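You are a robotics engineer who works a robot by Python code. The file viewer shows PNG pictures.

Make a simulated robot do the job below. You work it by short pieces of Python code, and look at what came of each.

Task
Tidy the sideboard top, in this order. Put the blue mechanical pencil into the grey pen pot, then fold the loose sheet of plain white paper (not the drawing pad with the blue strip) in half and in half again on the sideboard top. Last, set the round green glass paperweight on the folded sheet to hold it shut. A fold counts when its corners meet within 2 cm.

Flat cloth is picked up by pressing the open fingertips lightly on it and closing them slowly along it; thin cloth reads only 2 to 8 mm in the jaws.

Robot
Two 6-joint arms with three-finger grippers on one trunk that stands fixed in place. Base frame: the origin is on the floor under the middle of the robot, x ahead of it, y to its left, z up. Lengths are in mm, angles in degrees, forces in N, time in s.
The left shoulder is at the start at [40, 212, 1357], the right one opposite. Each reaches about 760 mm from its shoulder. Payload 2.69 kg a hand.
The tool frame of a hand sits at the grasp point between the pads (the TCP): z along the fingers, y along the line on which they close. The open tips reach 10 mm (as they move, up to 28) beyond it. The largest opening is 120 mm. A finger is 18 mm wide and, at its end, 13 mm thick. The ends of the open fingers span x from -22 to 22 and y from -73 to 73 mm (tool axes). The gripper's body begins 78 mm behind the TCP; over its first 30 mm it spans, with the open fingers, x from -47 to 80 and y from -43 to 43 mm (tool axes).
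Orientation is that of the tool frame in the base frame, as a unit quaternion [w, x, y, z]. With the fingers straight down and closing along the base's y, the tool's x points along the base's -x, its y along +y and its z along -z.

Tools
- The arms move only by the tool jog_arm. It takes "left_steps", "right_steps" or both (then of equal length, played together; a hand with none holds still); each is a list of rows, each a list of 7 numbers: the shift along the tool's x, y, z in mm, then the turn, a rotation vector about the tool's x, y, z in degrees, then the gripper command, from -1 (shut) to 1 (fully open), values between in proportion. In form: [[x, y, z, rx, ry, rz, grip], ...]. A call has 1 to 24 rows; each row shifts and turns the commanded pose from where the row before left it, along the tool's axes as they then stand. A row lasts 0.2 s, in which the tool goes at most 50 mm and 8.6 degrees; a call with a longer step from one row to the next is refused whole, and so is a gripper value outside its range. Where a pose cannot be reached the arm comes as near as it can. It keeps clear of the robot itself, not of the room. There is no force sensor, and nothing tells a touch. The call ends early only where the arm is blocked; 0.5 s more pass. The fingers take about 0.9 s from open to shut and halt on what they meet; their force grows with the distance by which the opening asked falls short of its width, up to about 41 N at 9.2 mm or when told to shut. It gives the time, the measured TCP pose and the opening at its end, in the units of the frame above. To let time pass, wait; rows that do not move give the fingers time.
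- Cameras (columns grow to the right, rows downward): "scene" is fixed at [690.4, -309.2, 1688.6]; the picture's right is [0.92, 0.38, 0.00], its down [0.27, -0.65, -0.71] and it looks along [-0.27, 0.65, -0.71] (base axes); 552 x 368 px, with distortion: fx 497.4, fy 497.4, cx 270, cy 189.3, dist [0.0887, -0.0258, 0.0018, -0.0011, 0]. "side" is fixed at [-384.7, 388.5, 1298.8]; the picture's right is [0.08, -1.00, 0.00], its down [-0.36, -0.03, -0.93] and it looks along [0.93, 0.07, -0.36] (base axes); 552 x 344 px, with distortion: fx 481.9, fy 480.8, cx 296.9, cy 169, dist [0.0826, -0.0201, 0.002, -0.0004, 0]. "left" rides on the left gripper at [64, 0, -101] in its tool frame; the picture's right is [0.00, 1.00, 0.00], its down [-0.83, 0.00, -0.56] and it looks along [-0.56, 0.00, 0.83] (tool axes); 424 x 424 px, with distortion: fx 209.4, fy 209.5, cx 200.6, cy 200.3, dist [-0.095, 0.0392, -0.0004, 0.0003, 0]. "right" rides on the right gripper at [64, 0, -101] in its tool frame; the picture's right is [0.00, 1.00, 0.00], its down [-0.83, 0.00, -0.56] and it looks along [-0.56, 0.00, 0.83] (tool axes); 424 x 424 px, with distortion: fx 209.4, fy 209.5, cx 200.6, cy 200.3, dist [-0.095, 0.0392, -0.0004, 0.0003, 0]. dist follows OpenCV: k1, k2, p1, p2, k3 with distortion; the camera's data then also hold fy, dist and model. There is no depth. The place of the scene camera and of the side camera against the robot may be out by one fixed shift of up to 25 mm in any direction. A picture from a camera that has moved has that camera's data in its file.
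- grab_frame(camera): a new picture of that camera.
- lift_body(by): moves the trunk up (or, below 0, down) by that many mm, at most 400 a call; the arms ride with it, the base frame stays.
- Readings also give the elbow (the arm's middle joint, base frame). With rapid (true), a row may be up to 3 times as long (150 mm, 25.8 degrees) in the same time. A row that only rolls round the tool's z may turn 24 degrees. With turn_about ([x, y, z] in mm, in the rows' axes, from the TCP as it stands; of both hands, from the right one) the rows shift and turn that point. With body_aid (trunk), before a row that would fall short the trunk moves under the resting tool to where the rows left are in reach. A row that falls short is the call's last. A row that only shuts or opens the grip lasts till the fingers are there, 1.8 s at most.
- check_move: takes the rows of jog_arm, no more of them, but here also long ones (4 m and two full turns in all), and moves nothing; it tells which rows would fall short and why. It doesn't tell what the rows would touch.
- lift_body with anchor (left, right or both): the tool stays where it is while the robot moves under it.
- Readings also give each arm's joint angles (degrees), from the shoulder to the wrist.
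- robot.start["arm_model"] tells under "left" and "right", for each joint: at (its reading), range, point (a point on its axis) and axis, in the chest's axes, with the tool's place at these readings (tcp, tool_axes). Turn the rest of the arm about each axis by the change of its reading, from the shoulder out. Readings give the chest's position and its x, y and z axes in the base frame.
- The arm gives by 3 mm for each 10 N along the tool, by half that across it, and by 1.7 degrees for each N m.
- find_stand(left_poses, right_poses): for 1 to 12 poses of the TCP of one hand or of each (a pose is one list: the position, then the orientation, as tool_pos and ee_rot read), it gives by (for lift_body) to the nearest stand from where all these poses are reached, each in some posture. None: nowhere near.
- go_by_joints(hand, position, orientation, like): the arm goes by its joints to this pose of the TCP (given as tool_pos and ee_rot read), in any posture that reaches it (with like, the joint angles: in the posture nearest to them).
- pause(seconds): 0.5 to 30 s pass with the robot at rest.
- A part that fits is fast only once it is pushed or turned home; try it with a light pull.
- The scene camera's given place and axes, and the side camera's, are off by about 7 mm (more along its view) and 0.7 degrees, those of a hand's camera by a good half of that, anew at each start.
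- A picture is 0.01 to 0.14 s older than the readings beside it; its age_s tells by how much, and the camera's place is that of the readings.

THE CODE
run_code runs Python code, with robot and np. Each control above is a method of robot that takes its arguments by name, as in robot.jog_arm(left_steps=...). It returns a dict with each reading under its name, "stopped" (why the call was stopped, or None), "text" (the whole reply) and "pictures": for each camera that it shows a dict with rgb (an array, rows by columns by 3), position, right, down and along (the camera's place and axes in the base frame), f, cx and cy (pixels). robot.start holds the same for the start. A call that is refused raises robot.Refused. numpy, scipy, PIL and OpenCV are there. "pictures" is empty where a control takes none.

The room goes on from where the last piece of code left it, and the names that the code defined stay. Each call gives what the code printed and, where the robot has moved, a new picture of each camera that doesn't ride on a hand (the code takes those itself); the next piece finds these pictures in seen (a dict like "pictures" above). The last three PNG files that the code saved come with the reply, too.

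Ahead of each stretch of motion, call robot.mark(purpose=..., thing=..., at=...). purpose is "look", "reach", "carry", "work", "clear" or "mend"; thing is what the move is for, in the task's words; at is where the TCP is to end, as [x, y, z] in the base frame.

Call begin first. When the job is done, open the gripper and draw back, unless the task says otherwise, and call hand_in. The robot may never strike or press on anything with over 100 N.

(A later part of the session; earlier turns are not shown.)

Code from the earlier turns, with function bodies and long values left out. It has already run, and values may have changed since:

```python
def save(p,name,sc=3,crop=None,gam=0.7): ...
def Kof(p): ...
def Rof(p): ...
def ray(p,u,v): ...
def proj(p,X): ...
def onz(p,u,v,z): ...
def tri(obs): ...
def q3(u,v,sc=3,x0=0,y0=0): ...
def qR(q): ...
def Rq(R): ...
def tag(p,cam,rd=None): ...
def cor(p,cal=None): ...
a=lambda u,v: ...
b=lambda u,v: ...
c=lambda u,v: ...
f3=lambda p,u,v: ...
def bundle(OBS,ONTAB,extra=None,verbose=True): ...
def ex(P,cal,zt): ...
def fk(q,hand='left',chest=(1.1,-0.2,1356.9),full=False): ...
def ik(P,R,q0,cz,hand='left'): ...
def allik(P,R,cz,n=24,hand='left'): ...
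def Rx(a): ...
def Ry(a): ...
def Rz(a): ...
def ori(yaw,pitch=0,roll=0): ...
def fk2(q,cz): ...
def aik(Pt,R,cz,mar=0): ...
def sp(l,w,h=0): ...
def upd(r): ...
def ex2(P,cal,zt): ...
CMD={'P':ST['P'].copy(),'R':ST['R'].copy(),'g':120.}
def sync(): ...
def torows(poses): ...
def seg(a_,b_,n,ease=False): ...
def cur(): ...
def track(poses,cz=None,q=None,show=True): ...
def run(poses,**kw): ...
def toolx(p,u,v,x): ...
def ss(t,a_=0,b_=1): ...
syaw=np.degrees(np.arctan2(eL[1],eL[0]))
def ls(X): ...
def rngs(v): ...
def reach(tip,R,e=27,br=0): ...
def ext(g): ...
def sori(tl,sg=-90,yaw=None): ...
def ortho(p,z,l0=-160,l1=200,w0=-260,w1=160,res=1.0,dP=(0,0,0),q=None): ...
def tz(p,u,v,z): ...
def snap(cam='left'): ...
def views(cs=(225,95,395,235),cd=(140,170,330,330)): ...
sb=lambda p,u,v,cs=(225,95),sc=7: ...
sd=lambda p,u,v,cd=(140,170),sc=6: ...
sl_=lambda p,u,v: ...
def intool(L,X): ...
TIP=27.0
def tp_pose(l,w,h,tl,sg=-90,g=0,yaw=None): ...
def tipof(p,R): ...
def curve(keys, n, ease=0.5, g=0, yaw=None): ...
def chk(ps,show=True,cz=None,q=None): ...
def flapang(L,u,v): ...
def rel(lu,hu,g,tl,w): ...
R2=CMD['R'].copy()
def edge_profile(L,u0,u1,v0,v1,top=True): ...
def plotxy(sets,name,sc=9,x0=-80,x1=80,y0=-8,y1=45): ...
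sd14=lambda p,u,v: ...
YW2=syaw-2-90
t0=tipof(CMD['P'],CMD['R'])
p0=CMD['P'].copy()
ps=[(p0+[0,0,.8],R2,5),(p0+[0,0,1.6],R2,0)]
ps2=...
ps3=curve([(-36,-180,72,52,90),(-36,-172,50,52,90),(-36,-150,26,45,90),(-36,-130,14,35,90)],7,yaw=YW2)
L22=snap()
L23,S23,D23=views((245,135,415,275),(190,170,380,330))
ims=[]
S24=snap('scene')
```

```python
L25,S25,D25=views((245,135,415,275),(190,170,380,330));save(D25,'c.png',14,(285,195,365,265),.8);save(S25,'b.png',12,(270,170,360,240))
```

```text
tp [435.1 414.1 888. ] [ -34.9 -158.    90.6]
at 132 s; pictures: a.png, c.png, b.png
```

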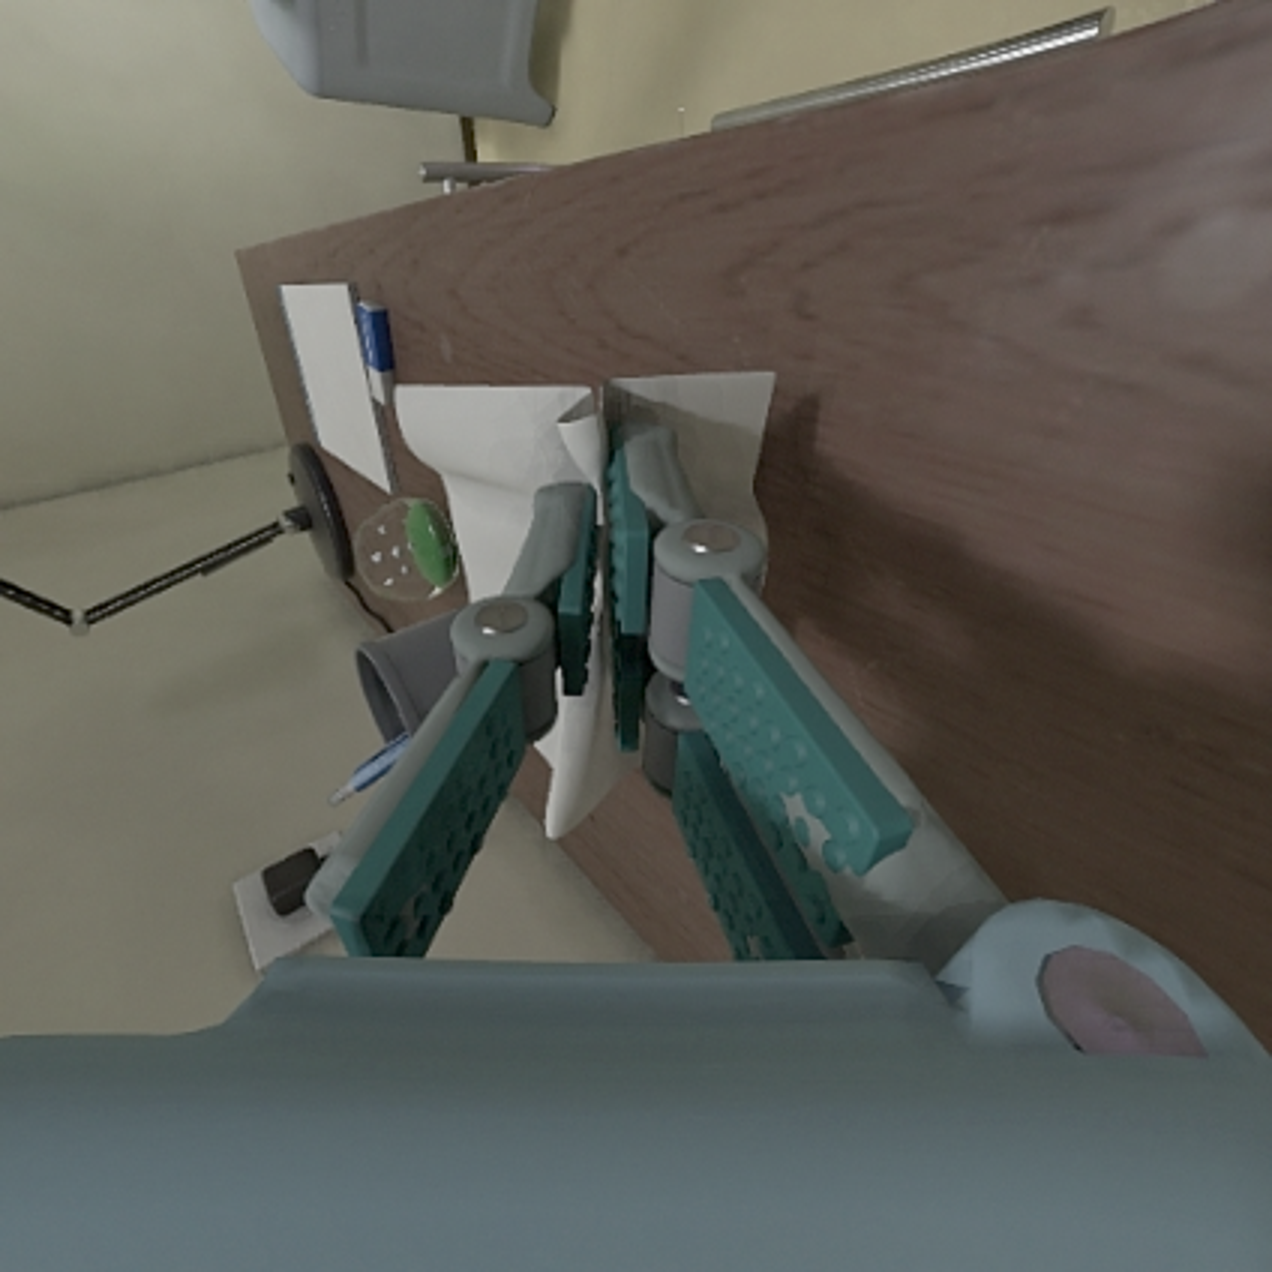

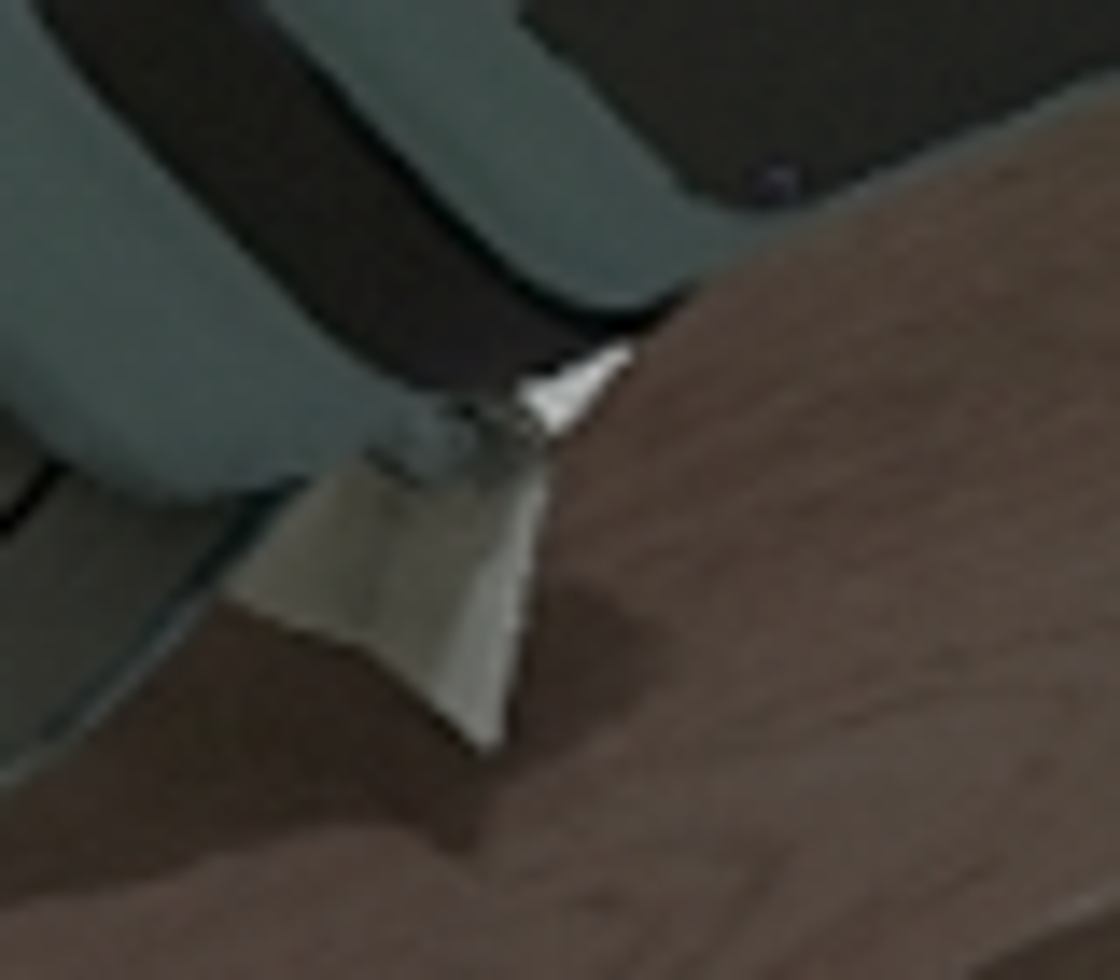

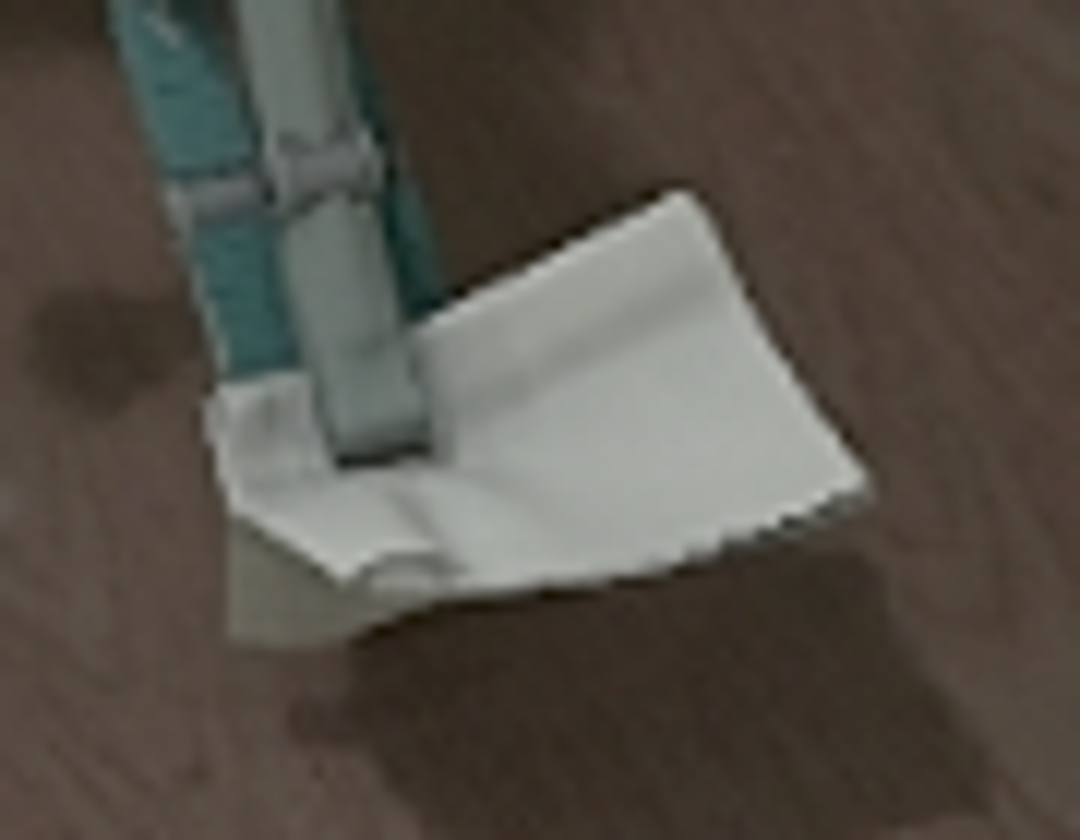

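```python
def hpose(l,w,h,hd_,ro,g=0):
    R=ori(syaw+hd_,0,ro);return (sp(l,w,h)-TIP*R[:,2],R,g)
def hcurve(keys,n,ease=.4):
    from scipy.interpolate import PchipInterpolator
    K=np.array(keys,float);d=np.diff(K,axis=0);seglen=np.maximum(np.linalg.norm(d[:,:3],axis=1)/22,np.linalg.norm(d[:,3:5],axis=1)/7)
    u=np.r_[0,np.cumsum(seglen)];f=PchipInterpolator(u/u[-1],K)
    return [hpose(*f((1-ease)*i/n+ease*ss(i/n))) for i in range(1,n+1)]
print(np.abs(hpose(-36,-180,72,-2,-52)[1]-CMD['R']).max())
sw1=hcurve([(-36,-180,72,-2,-52),(-36,-180,53,-2,-68),(-36,-160,32,-2,-62),(-36,-138,18,-2,-44),(-36,-124,11.5,-2,-31)],11)
qs=chk(sw1,False)
tr=hcurve([(-36,-124,11.5,-2,-31),(-34,-126,45,-4,-29),(-12,-120,66,-42,12),(15,-112,70,-90,66)],20,.2)
ok,qs2=track(tr,q=qs[-1]);print(ok)
sw2=hcurve([(15,-112,70,-90,66),(10,-112,50,-90,68),(-12,-112,31,-90,62),(-32,-112,19,-90,50),(-44,-112,13.5,-90,40)],8)
print(track(sw2,q=qs2[-1])[0])
sv=dict(CMD);CMD['P'],CMD['R']=sw1[-1][0],sw1[-1][1];rows=np.array(torows(tr));print(np.linalg.norm(rows[:,3:6],axis=1).max());CMD.update(sv)
if all(q is not None for q in qs):
    r=run(sw1)
    L26,S26,D26=views((245,135,415,275),(190,170,380,330));save(S26,'b.png',12,(265,170,355,250))
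```

```text
1.1102230246251565e-16
True max step 19.0 6.5
0 [404.5 448.6 854.2] [ 14.2  53.    0.   69.2  78.8 -79.9  20.6] dq 3 elb z 1057
1 [406.5 448.8 867.1] [ 16.4  53.3   0.   70.2  77.  -83.2  21.5] dq 3 elb z 1061
2 [408.8 449.6 872.3] [ 19.9  52.    0.   69.6  72.8 -87.7  20.3] dq 4 elb z 1061
3 [411.7 450.5 877.1] [ 24.4  49.7   0.   68.6  66.2 -93.3  17.8] dq 7 elb z 1060
4 [415.  451.3 881.3] [ 29.   46.7   0.   67.8  57.9 -99.2  14. ] dq 8 elb z 1059
5 [418.4 451.9 884.6] [  32.8   43.3    0.    67.9   48.4 -104.3    9. ] dq 9 elb z 1057
6 [421.4 452.1 887.2] [  35.1   39.8    0.    69.4   38.6 -108.2    3.4] dq 10 elb z 1053
7 [423.9 452.1 888.8] [  35.6   36.5    0.    72.3   29.2 -110.8   -2.4] dq 9 elb z 1046
8 [425.7 452.  889.6] [  34.7   33.6    0.    76.2   20.7 -112.1   -8. ] dq 8 elb z 1037
9 [426.9 452.  889.9] [  32.9   31.2    0.    80.5   13.5 -112.2  -13.1] dq 7 elb z 1026
10 [427.7 452.1 889.8] [  30.4   29.2    0.    85.     7.  -111.2  -18. ] dq 7 elb z 1015
11 [427.9 452.4 889.5] [  27.2   27.4    0.    89.7    1.  -109.2  -22.5] dq 6 elb z 1002
12 [427.8 452.9 888.8] [  23.4   26.     0.    94.3   -4.3 -106.   -26.6] dq 5 elb z 990
13 [427.4 453.8 887.9] [  19.1   25.     0.    98.5   -8.7 -101.6  -29.8] dq 4 elb z 979
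14 [426.8 455.  886.7] [ 14.5  24.5   0.  102.2 -12.4 -96.1 -32.1] dq 6 elb z 970
15 [426.  456.5 885.3] [  9.7  24.5   0.  105.1 -15.4 -89.5 -33.3] dq 7 elb z 963
16 [425.1 458.3 883.7] [  4.9  25.    0.  107.1 -18.  -82.2 -33.4] dq 7 elb z 959
17 [424.3 460.4 882. ] [  0.3  25.9   0.  108.  -20.7 -74.3 -32.2] dq 8 elb z 958
18 [423.5 462.7 880.2] [ -3.9  27.    0.  108.  -23.7 -66.2 -29.9] dq 8 elb z 959
19 [422.9 465.1 878.4] [ -7.6  28.2   0.  106.9 -27.5 -58.2 -26.2] dq 8 elb z 962
True
0 [421.3 463.7 866.3] [ -8.3  26.1   0.  104.1 -32.5 -54.3 -23.4] dq 5 elb z 957
1 [417.3 460.  854.1] [ -9.   24.4   0.  102.4 -35.2 -52.2 -21.8] dq 3 elb z 953
2 [407.7 451.3 844.3] [-10.1  24.1   0.  104.4 -31.3 -54.7 -24.5] dq 4 elb z 953
3 [399.6 444.  838.3] [-10.5  24.9   0.  107.1 -24.9 -59.2 -28.3] dq 6 elb z 955
4 [393.8 438.7 835.1] [ -9.8  26.9   0.  109.6 -16.8 -65.1 -31.9] dq 8 elb z 959
5 [389.5 434.8 833.2] [ -8.6  29.    0.  111.   -9.6 -70.5 -34.1] dq 7 elb z 964
6 [386.5 432.  832. ] [ -7.2  30.8   0.  111.5  -3.6 -74.9 -35.5] dq 6 elb z 968
7 [384.6 430.4 831.6] [ -5.8  32.3   0.  111.5   1.  -78.1 -36.3] dq 5 elb z 972
True
9.030617134668525
t 138.3 P [403.1 449.6 832.7] gap 1.5 q [ 13.2  51.1   0.   66.2  78.7 -76.7  17.7] cz 1220.6 stopped None
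 err [0.6 0.5 0.6] [ 0.2 -0.3 -0. ]
tp [401.7 448.7 831.9] [ -36.4 -109.9   34.5]
at 139 s; pictures: scene, side, a.png, c.png, b.png
```

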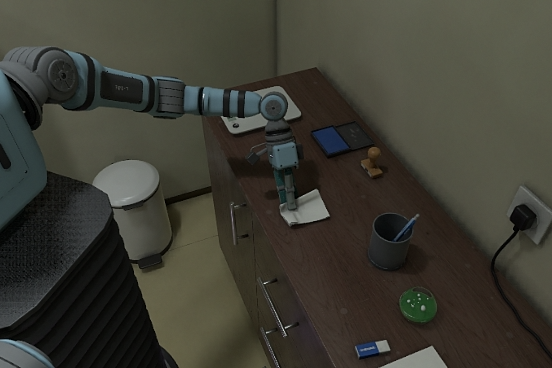

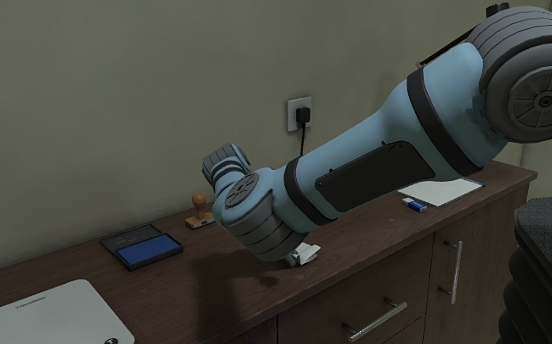

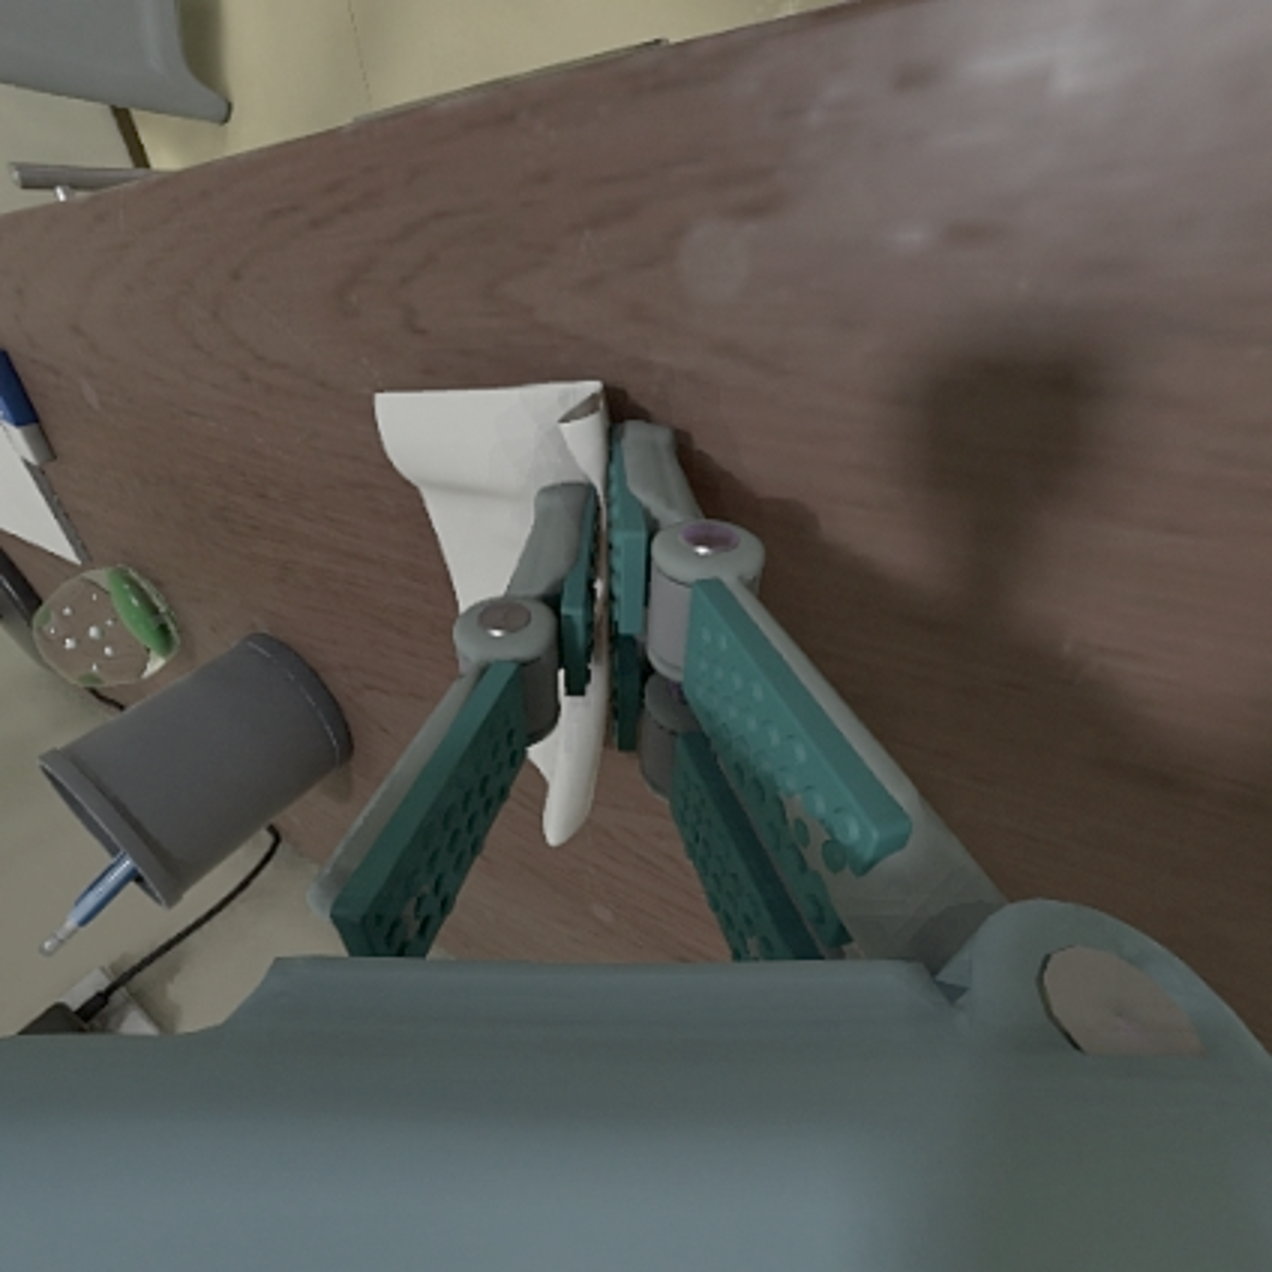

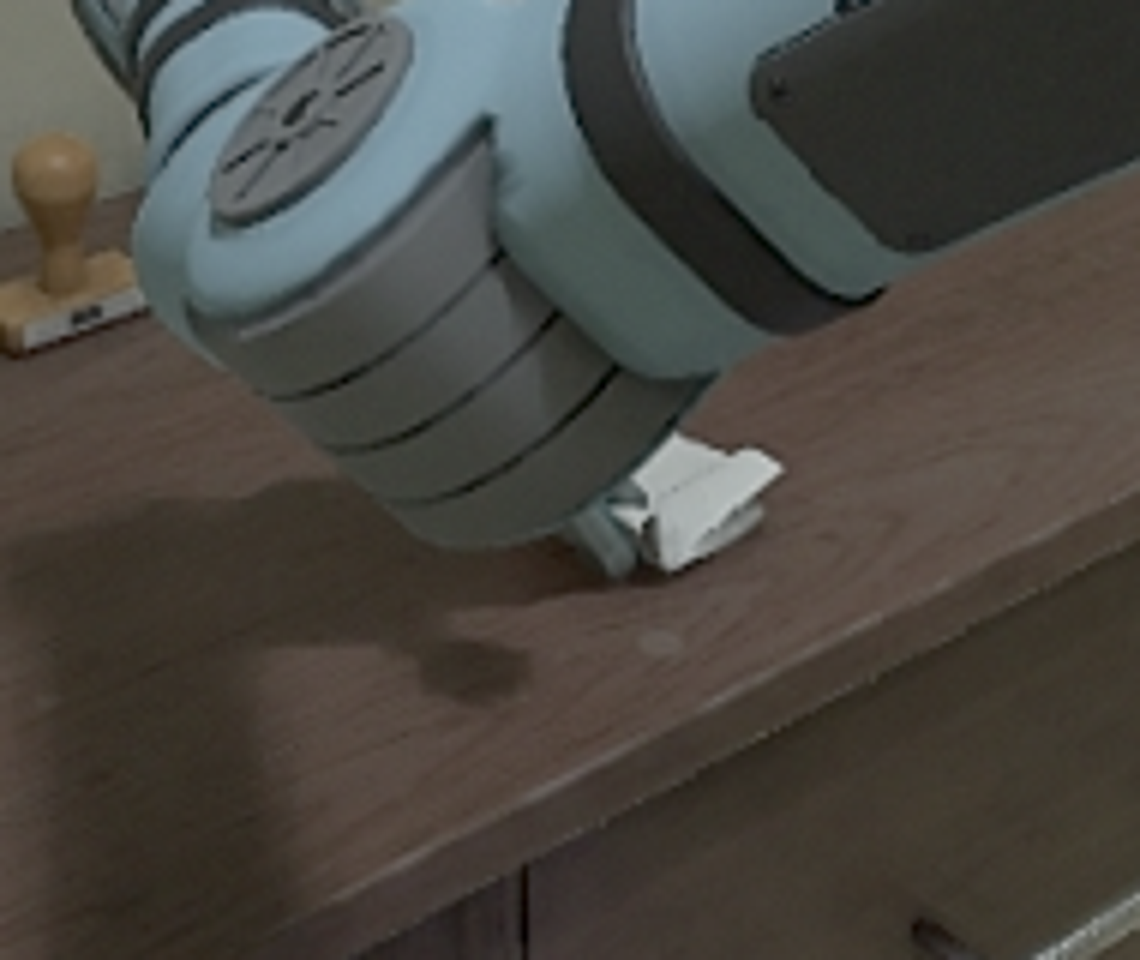

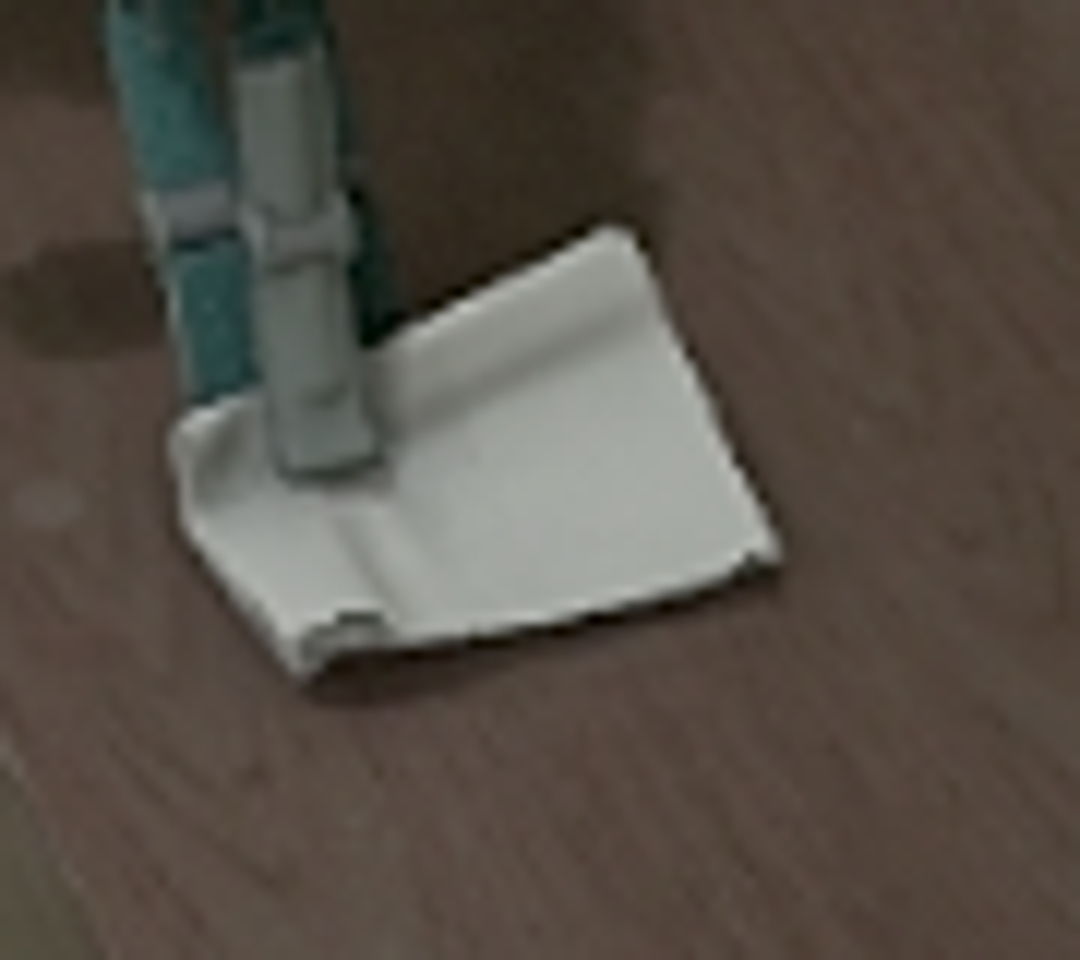

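```python
tr=hcurve([(-36,-124,11.5,-2,-31),(-34,-126,47,-4,-29),(-12,-120,68,-42,12),(15,-112,74,-90,66)],22,.15)
qs2=chk(tr,False)
robot.mark(purpose='work',thing='second fold of the sheet',at=[float(x) for x in sw2[-1][0]])
r=run(tr)
L27,S27,D27=views((245,135,415,275),(190,170,380,330));save(S27,'b.png',12,(285,160,375,240));save(D27,'c.png',12,(215,175,315,255))
```

```text
True max step 21.4 8.1
t 143.7 P [422.1 464.8 881.5] gap 1.5 q [ -7.6  28.1   0.  107.6 -28.  -58.5 -26. ] cz 1220.6 stopped None
 err [-0.8 -0.3 -0.9] [ 0.1 -0.6  0.2]
tp [420.6 464.8 881.2] [ -11.6 -110.7   83.8]
at 144 s; pictures: scene, side, a.png, b.png, c.png
```

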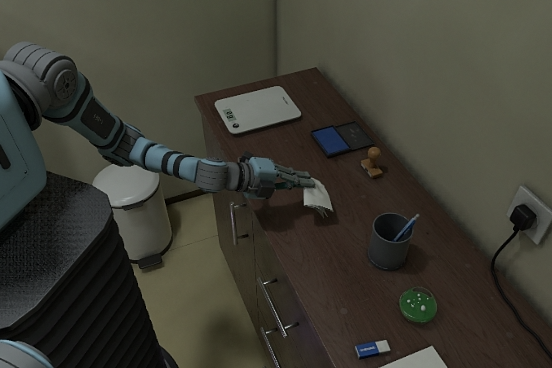

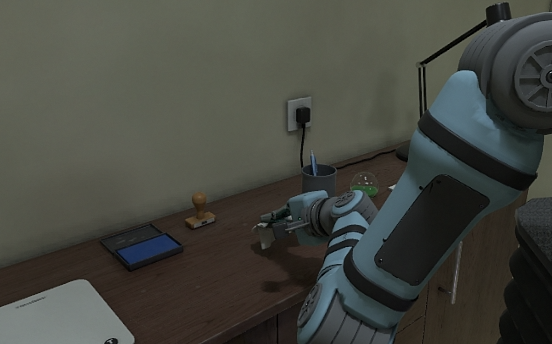

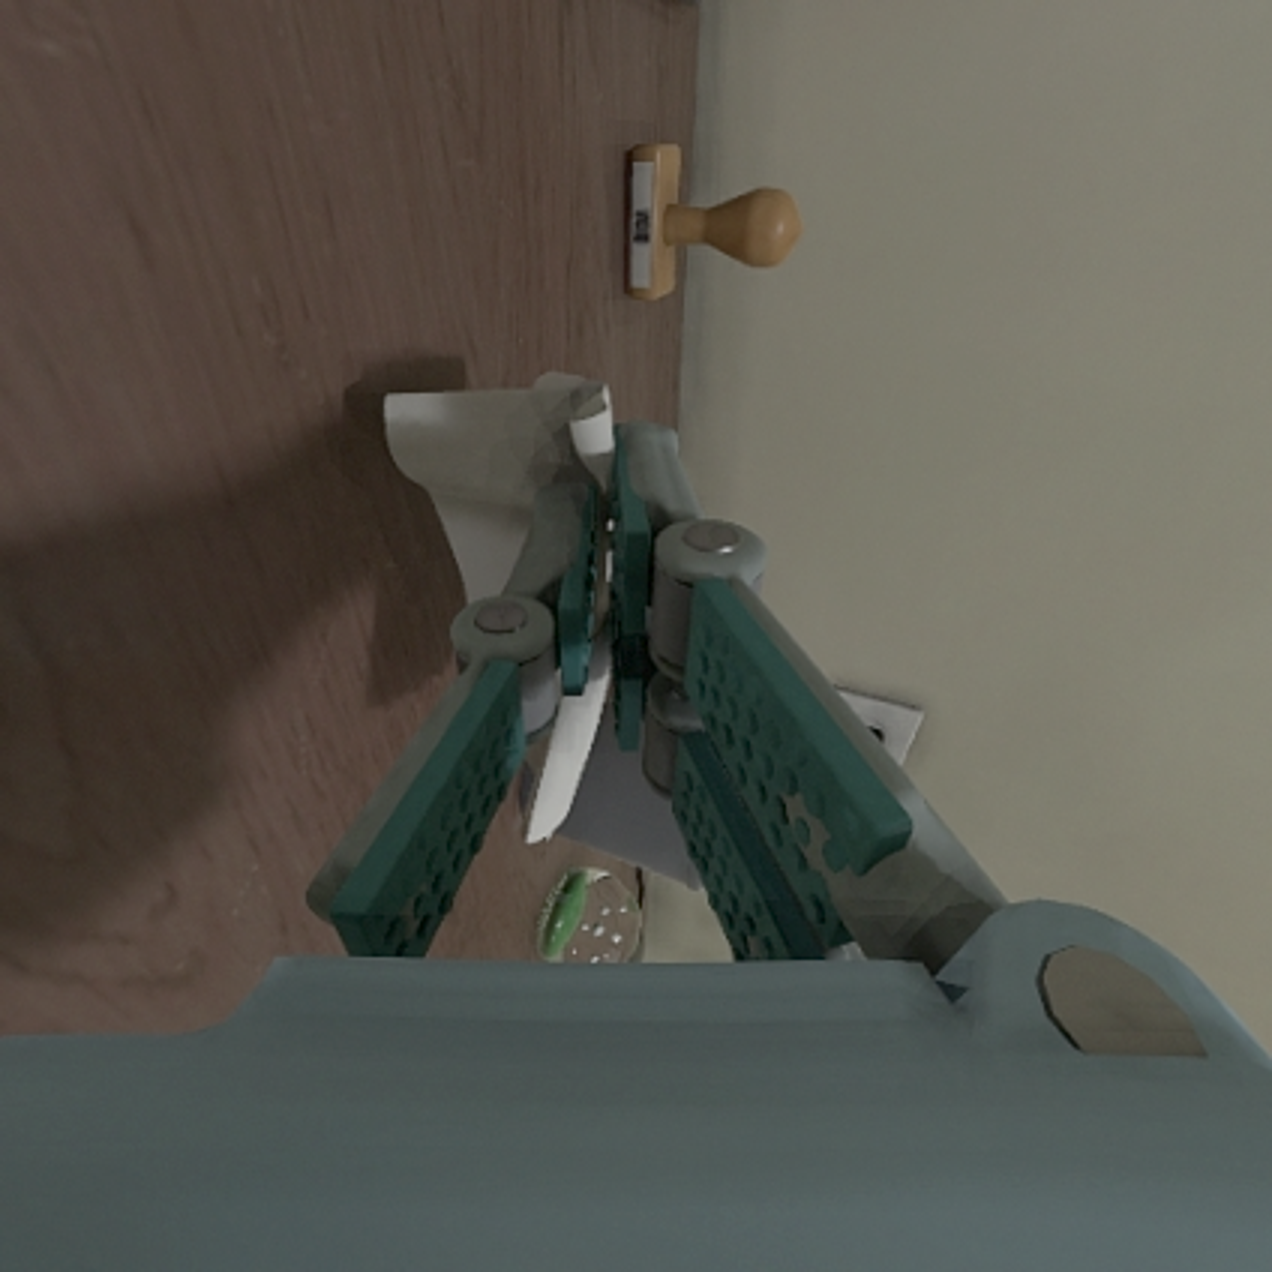

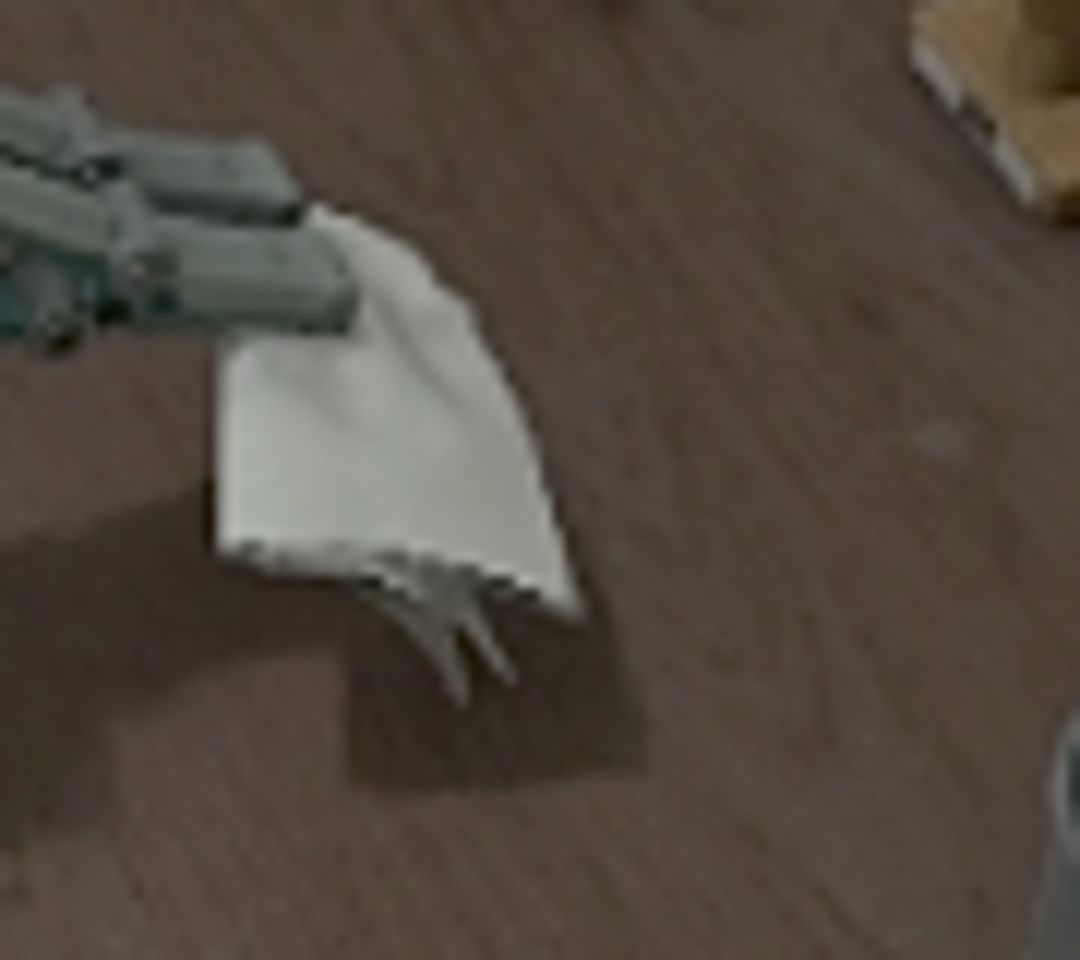

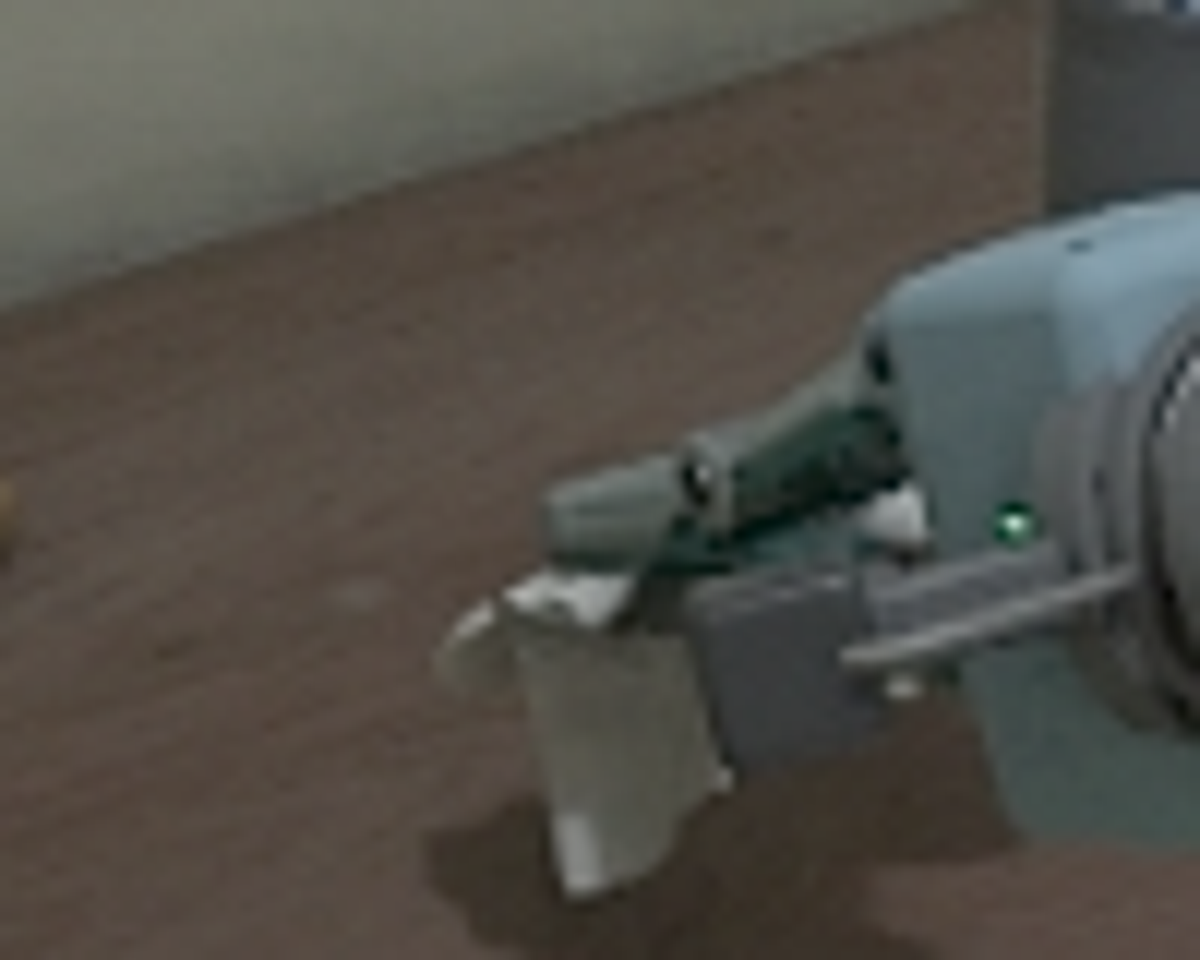

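```python
X,e=tri([sl_(L27,387,397),(cor(D27),*q3(575,890,12,215,175))]);print(intool(L27,X),ls(X),e)
sw2=hcurve([(15,-112,74,-90,66),(20,-112,58,-90,78),(3,-112,42,-90,73),(-17,-112,27,-90,60),(-32,-112,18,-90,50),(-42,-112,13.5,-90,44)],11)
qs=chk(sw2);print(robot.check_move(left_steps=torows(sw2))['text'])
if all(q is not None for q in qs):
    r=run(sw2)
    L28,S28,D28=views((245,135,415,275),(190,170,380,330));save(S28,'b.png',12,(265,180,355,260));save(D28,'c.png',12,(225,205,325,285))
```

```text
[ 22.2 -50.6  45.2] [  9.6 -88.8  19.2] [0.9, 0.9]
0 [424.4 466.5 877. ] [ -8.4  25.8   0.  103.7 -37.4 -52.5 -20.5] dq 9 elb z 955
1 [425.2 467.2 869.9] [ -8.6  23.3   0.   99.  -48.  -47.3 -12.9] dq 11 elb z 950
2 [425.3 467.3 862. ] [ -8.4  21.8   0.   95.5 -54.6 -44.7  -7.5] dq 7 elb z 947
3 [419.  461.5 852.4] [ -9.4  21.3   0.   96.5 -52.1 -45.3  -9.7] dq 3 elb z 946
4 [410.5 453.9 845. ] [-10.7  21.5   0.  100.  -44.5 -48.2 -15.8] dq 8 elb z 947
5 [405.2 449.  841.1] [-10.9  22.8   0.  103.6 -35.2 -52.8 -22.3] dq 9 elb z 950
6 [400.5 444.8 838.2] [-10.7  24.6   0.  106.6 -26.5 -58.1 -27.4] dq 9 elb z 953
7 [396.  440.7 835.4] [-10.1  26.2   0.  108.8 -19.5 -63.  -30.8] dq 7 elb z 957
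8 [391.9 437.  833.2] [ -9.3  27.8   0.  110.2 -13.4 -67.5 -33. ] dq 6 elb z 960
9 [388.2 433.6 831.5] [ -8.5  29.2   0.  111.2  -8.5 -71.4 -34.4] dq 5 elb z 963
10 [385.1 430.8 830.4] [ -7.7  30.3   0.  111.8  -4.6 -74.4 -35.3] dq 4 elb z 966
True max step 13.6 5.5
every row is in reach
t 151.4 P [385.5 431.4 827.9] gap 1.5 q [ -7.9  30.1   0.  111.3  -5.  -73.3 -34.9] cz 1220.6 stopped None
 err [ 0.4  0.6 -2.5] [-0.1 -0.6  0.1]
tp [384.8 430.1 829.1] [ -61.4 -112.3   31.6]
at 152 s; pictures: scene, side, a.png, b.png, c.png
```

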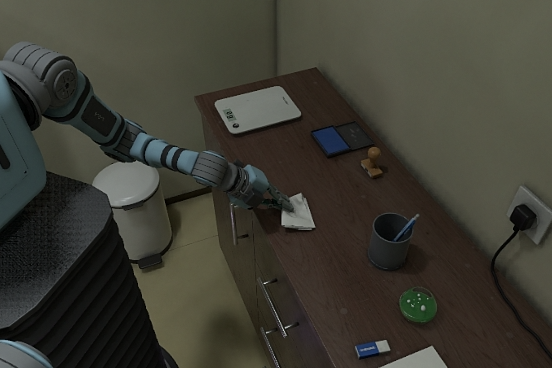

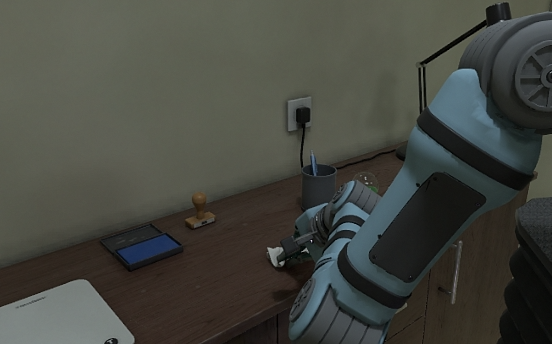

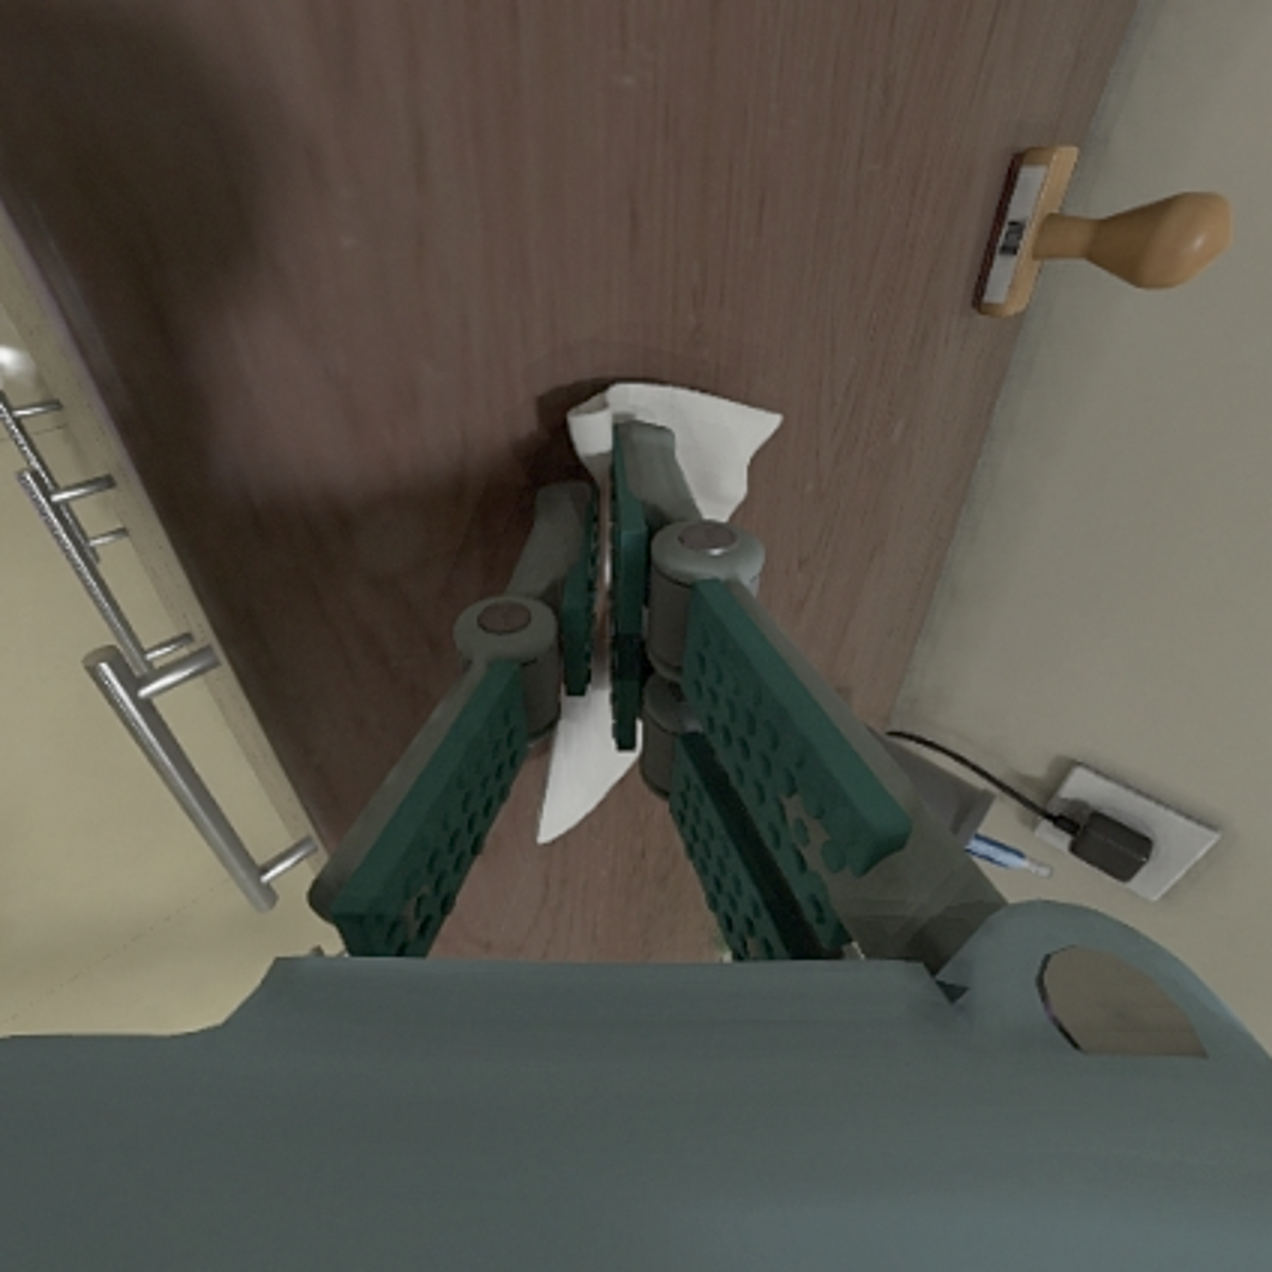

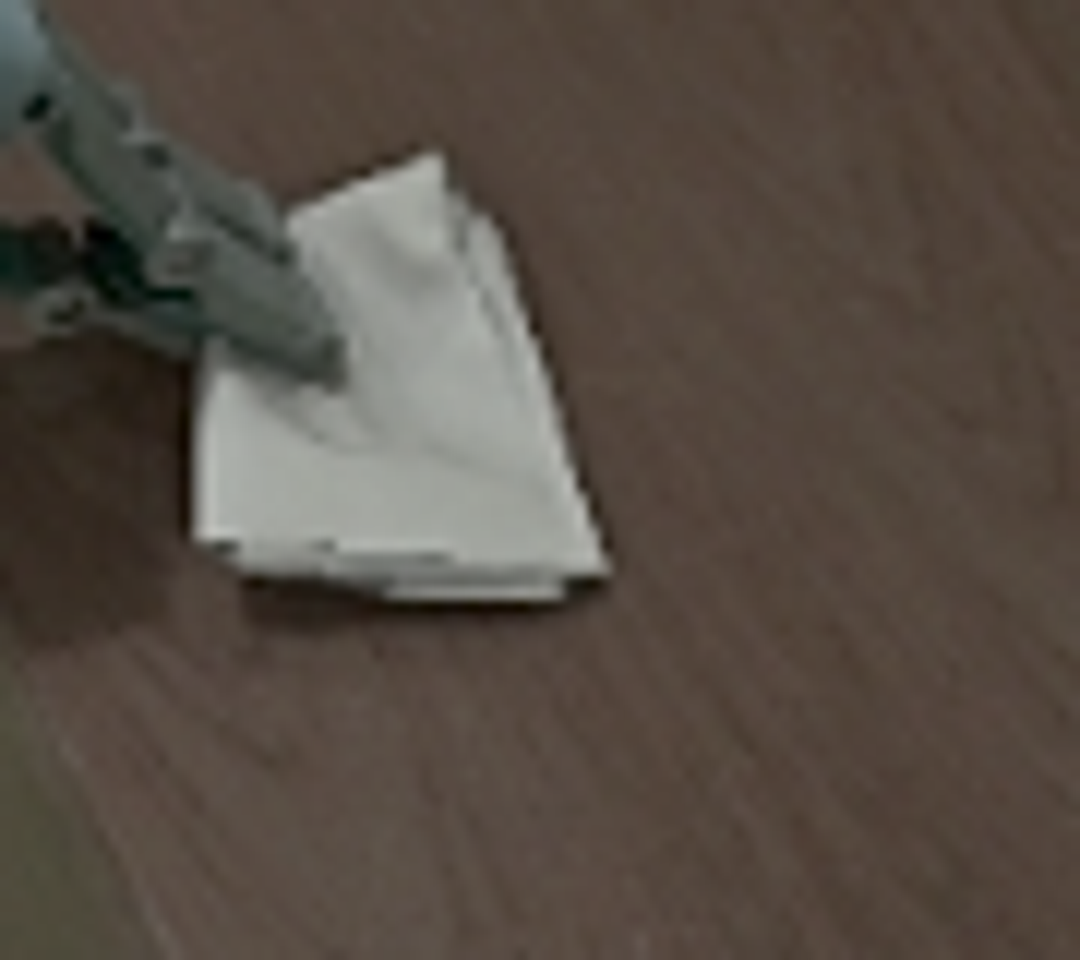

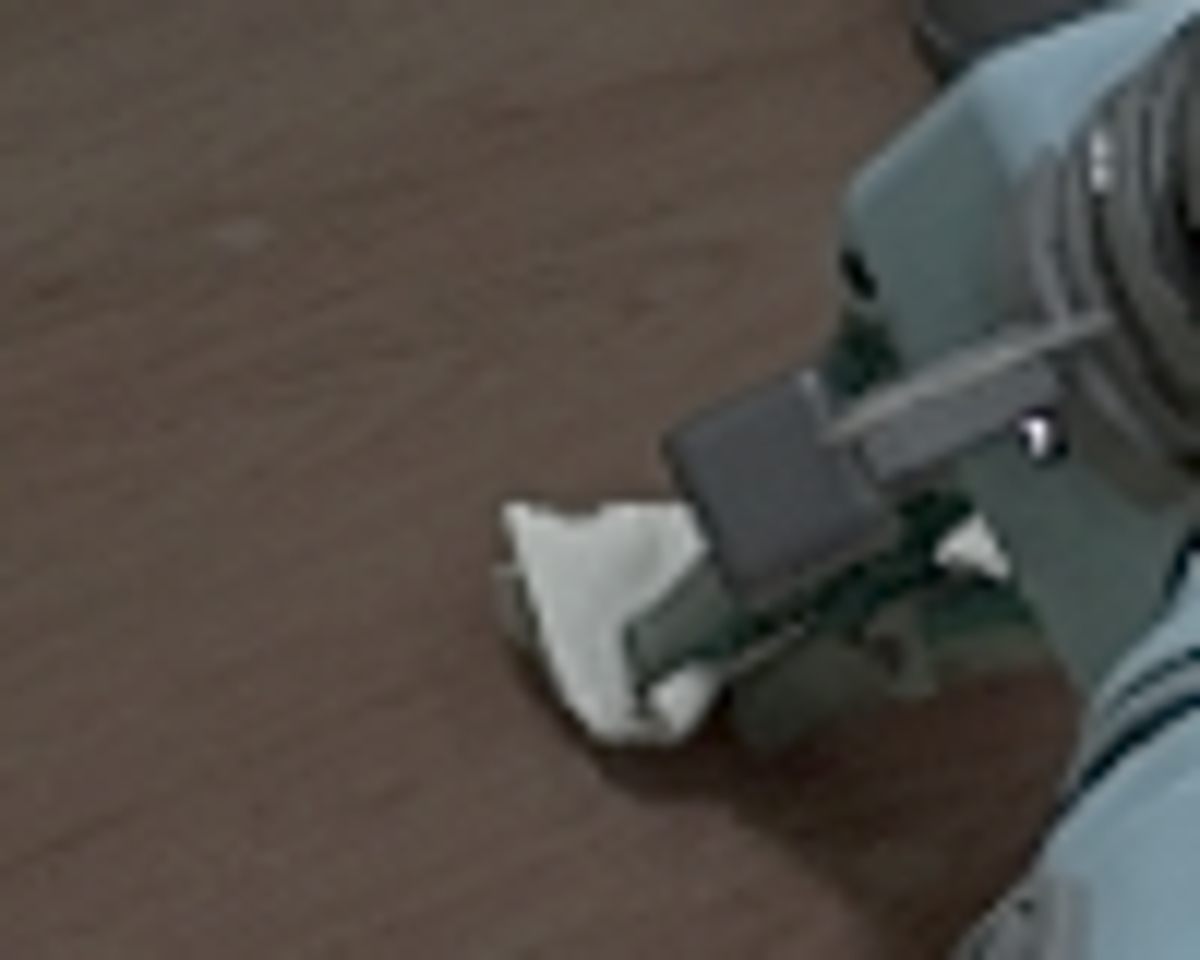

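```python
W2=-112
ps=[rel(-42,hu,g,tl,W2) for g,tl,hu in((8,42,19.5),(17,36,23),(27,29,25),(38,21,25),(48,14,24),(56,8,23))]
chk(ps,False)
robot.mark(purpose='clear',thing='second fold of the sheet',at=[float(x) for x in ps[-1][0]])
r=run(ps)
L29,S29,D29=views((245,135,415,275),(190,170,380,330));save(S29,'b.png',12,(255,175,345,255));save(D29,'c.png',12,(225,205,325,285))
```

```text
True max step 4.7 8.0
t 153.6 P [377.9 423.3 840.3] gap 55.5 q [  12.5   40.2    0.    95.9   35.5 -100.6  -45.3] cz 1220.6 stopped None
 err [ 2.2  1.1 -2.6] [-0.4 -0.7 -0.2]
tp [375.1 422.3 838.4] [ -73.8 -111.6   41. ]
at 154 s; pictures: scene, side, a.png, b.png, c.png
```

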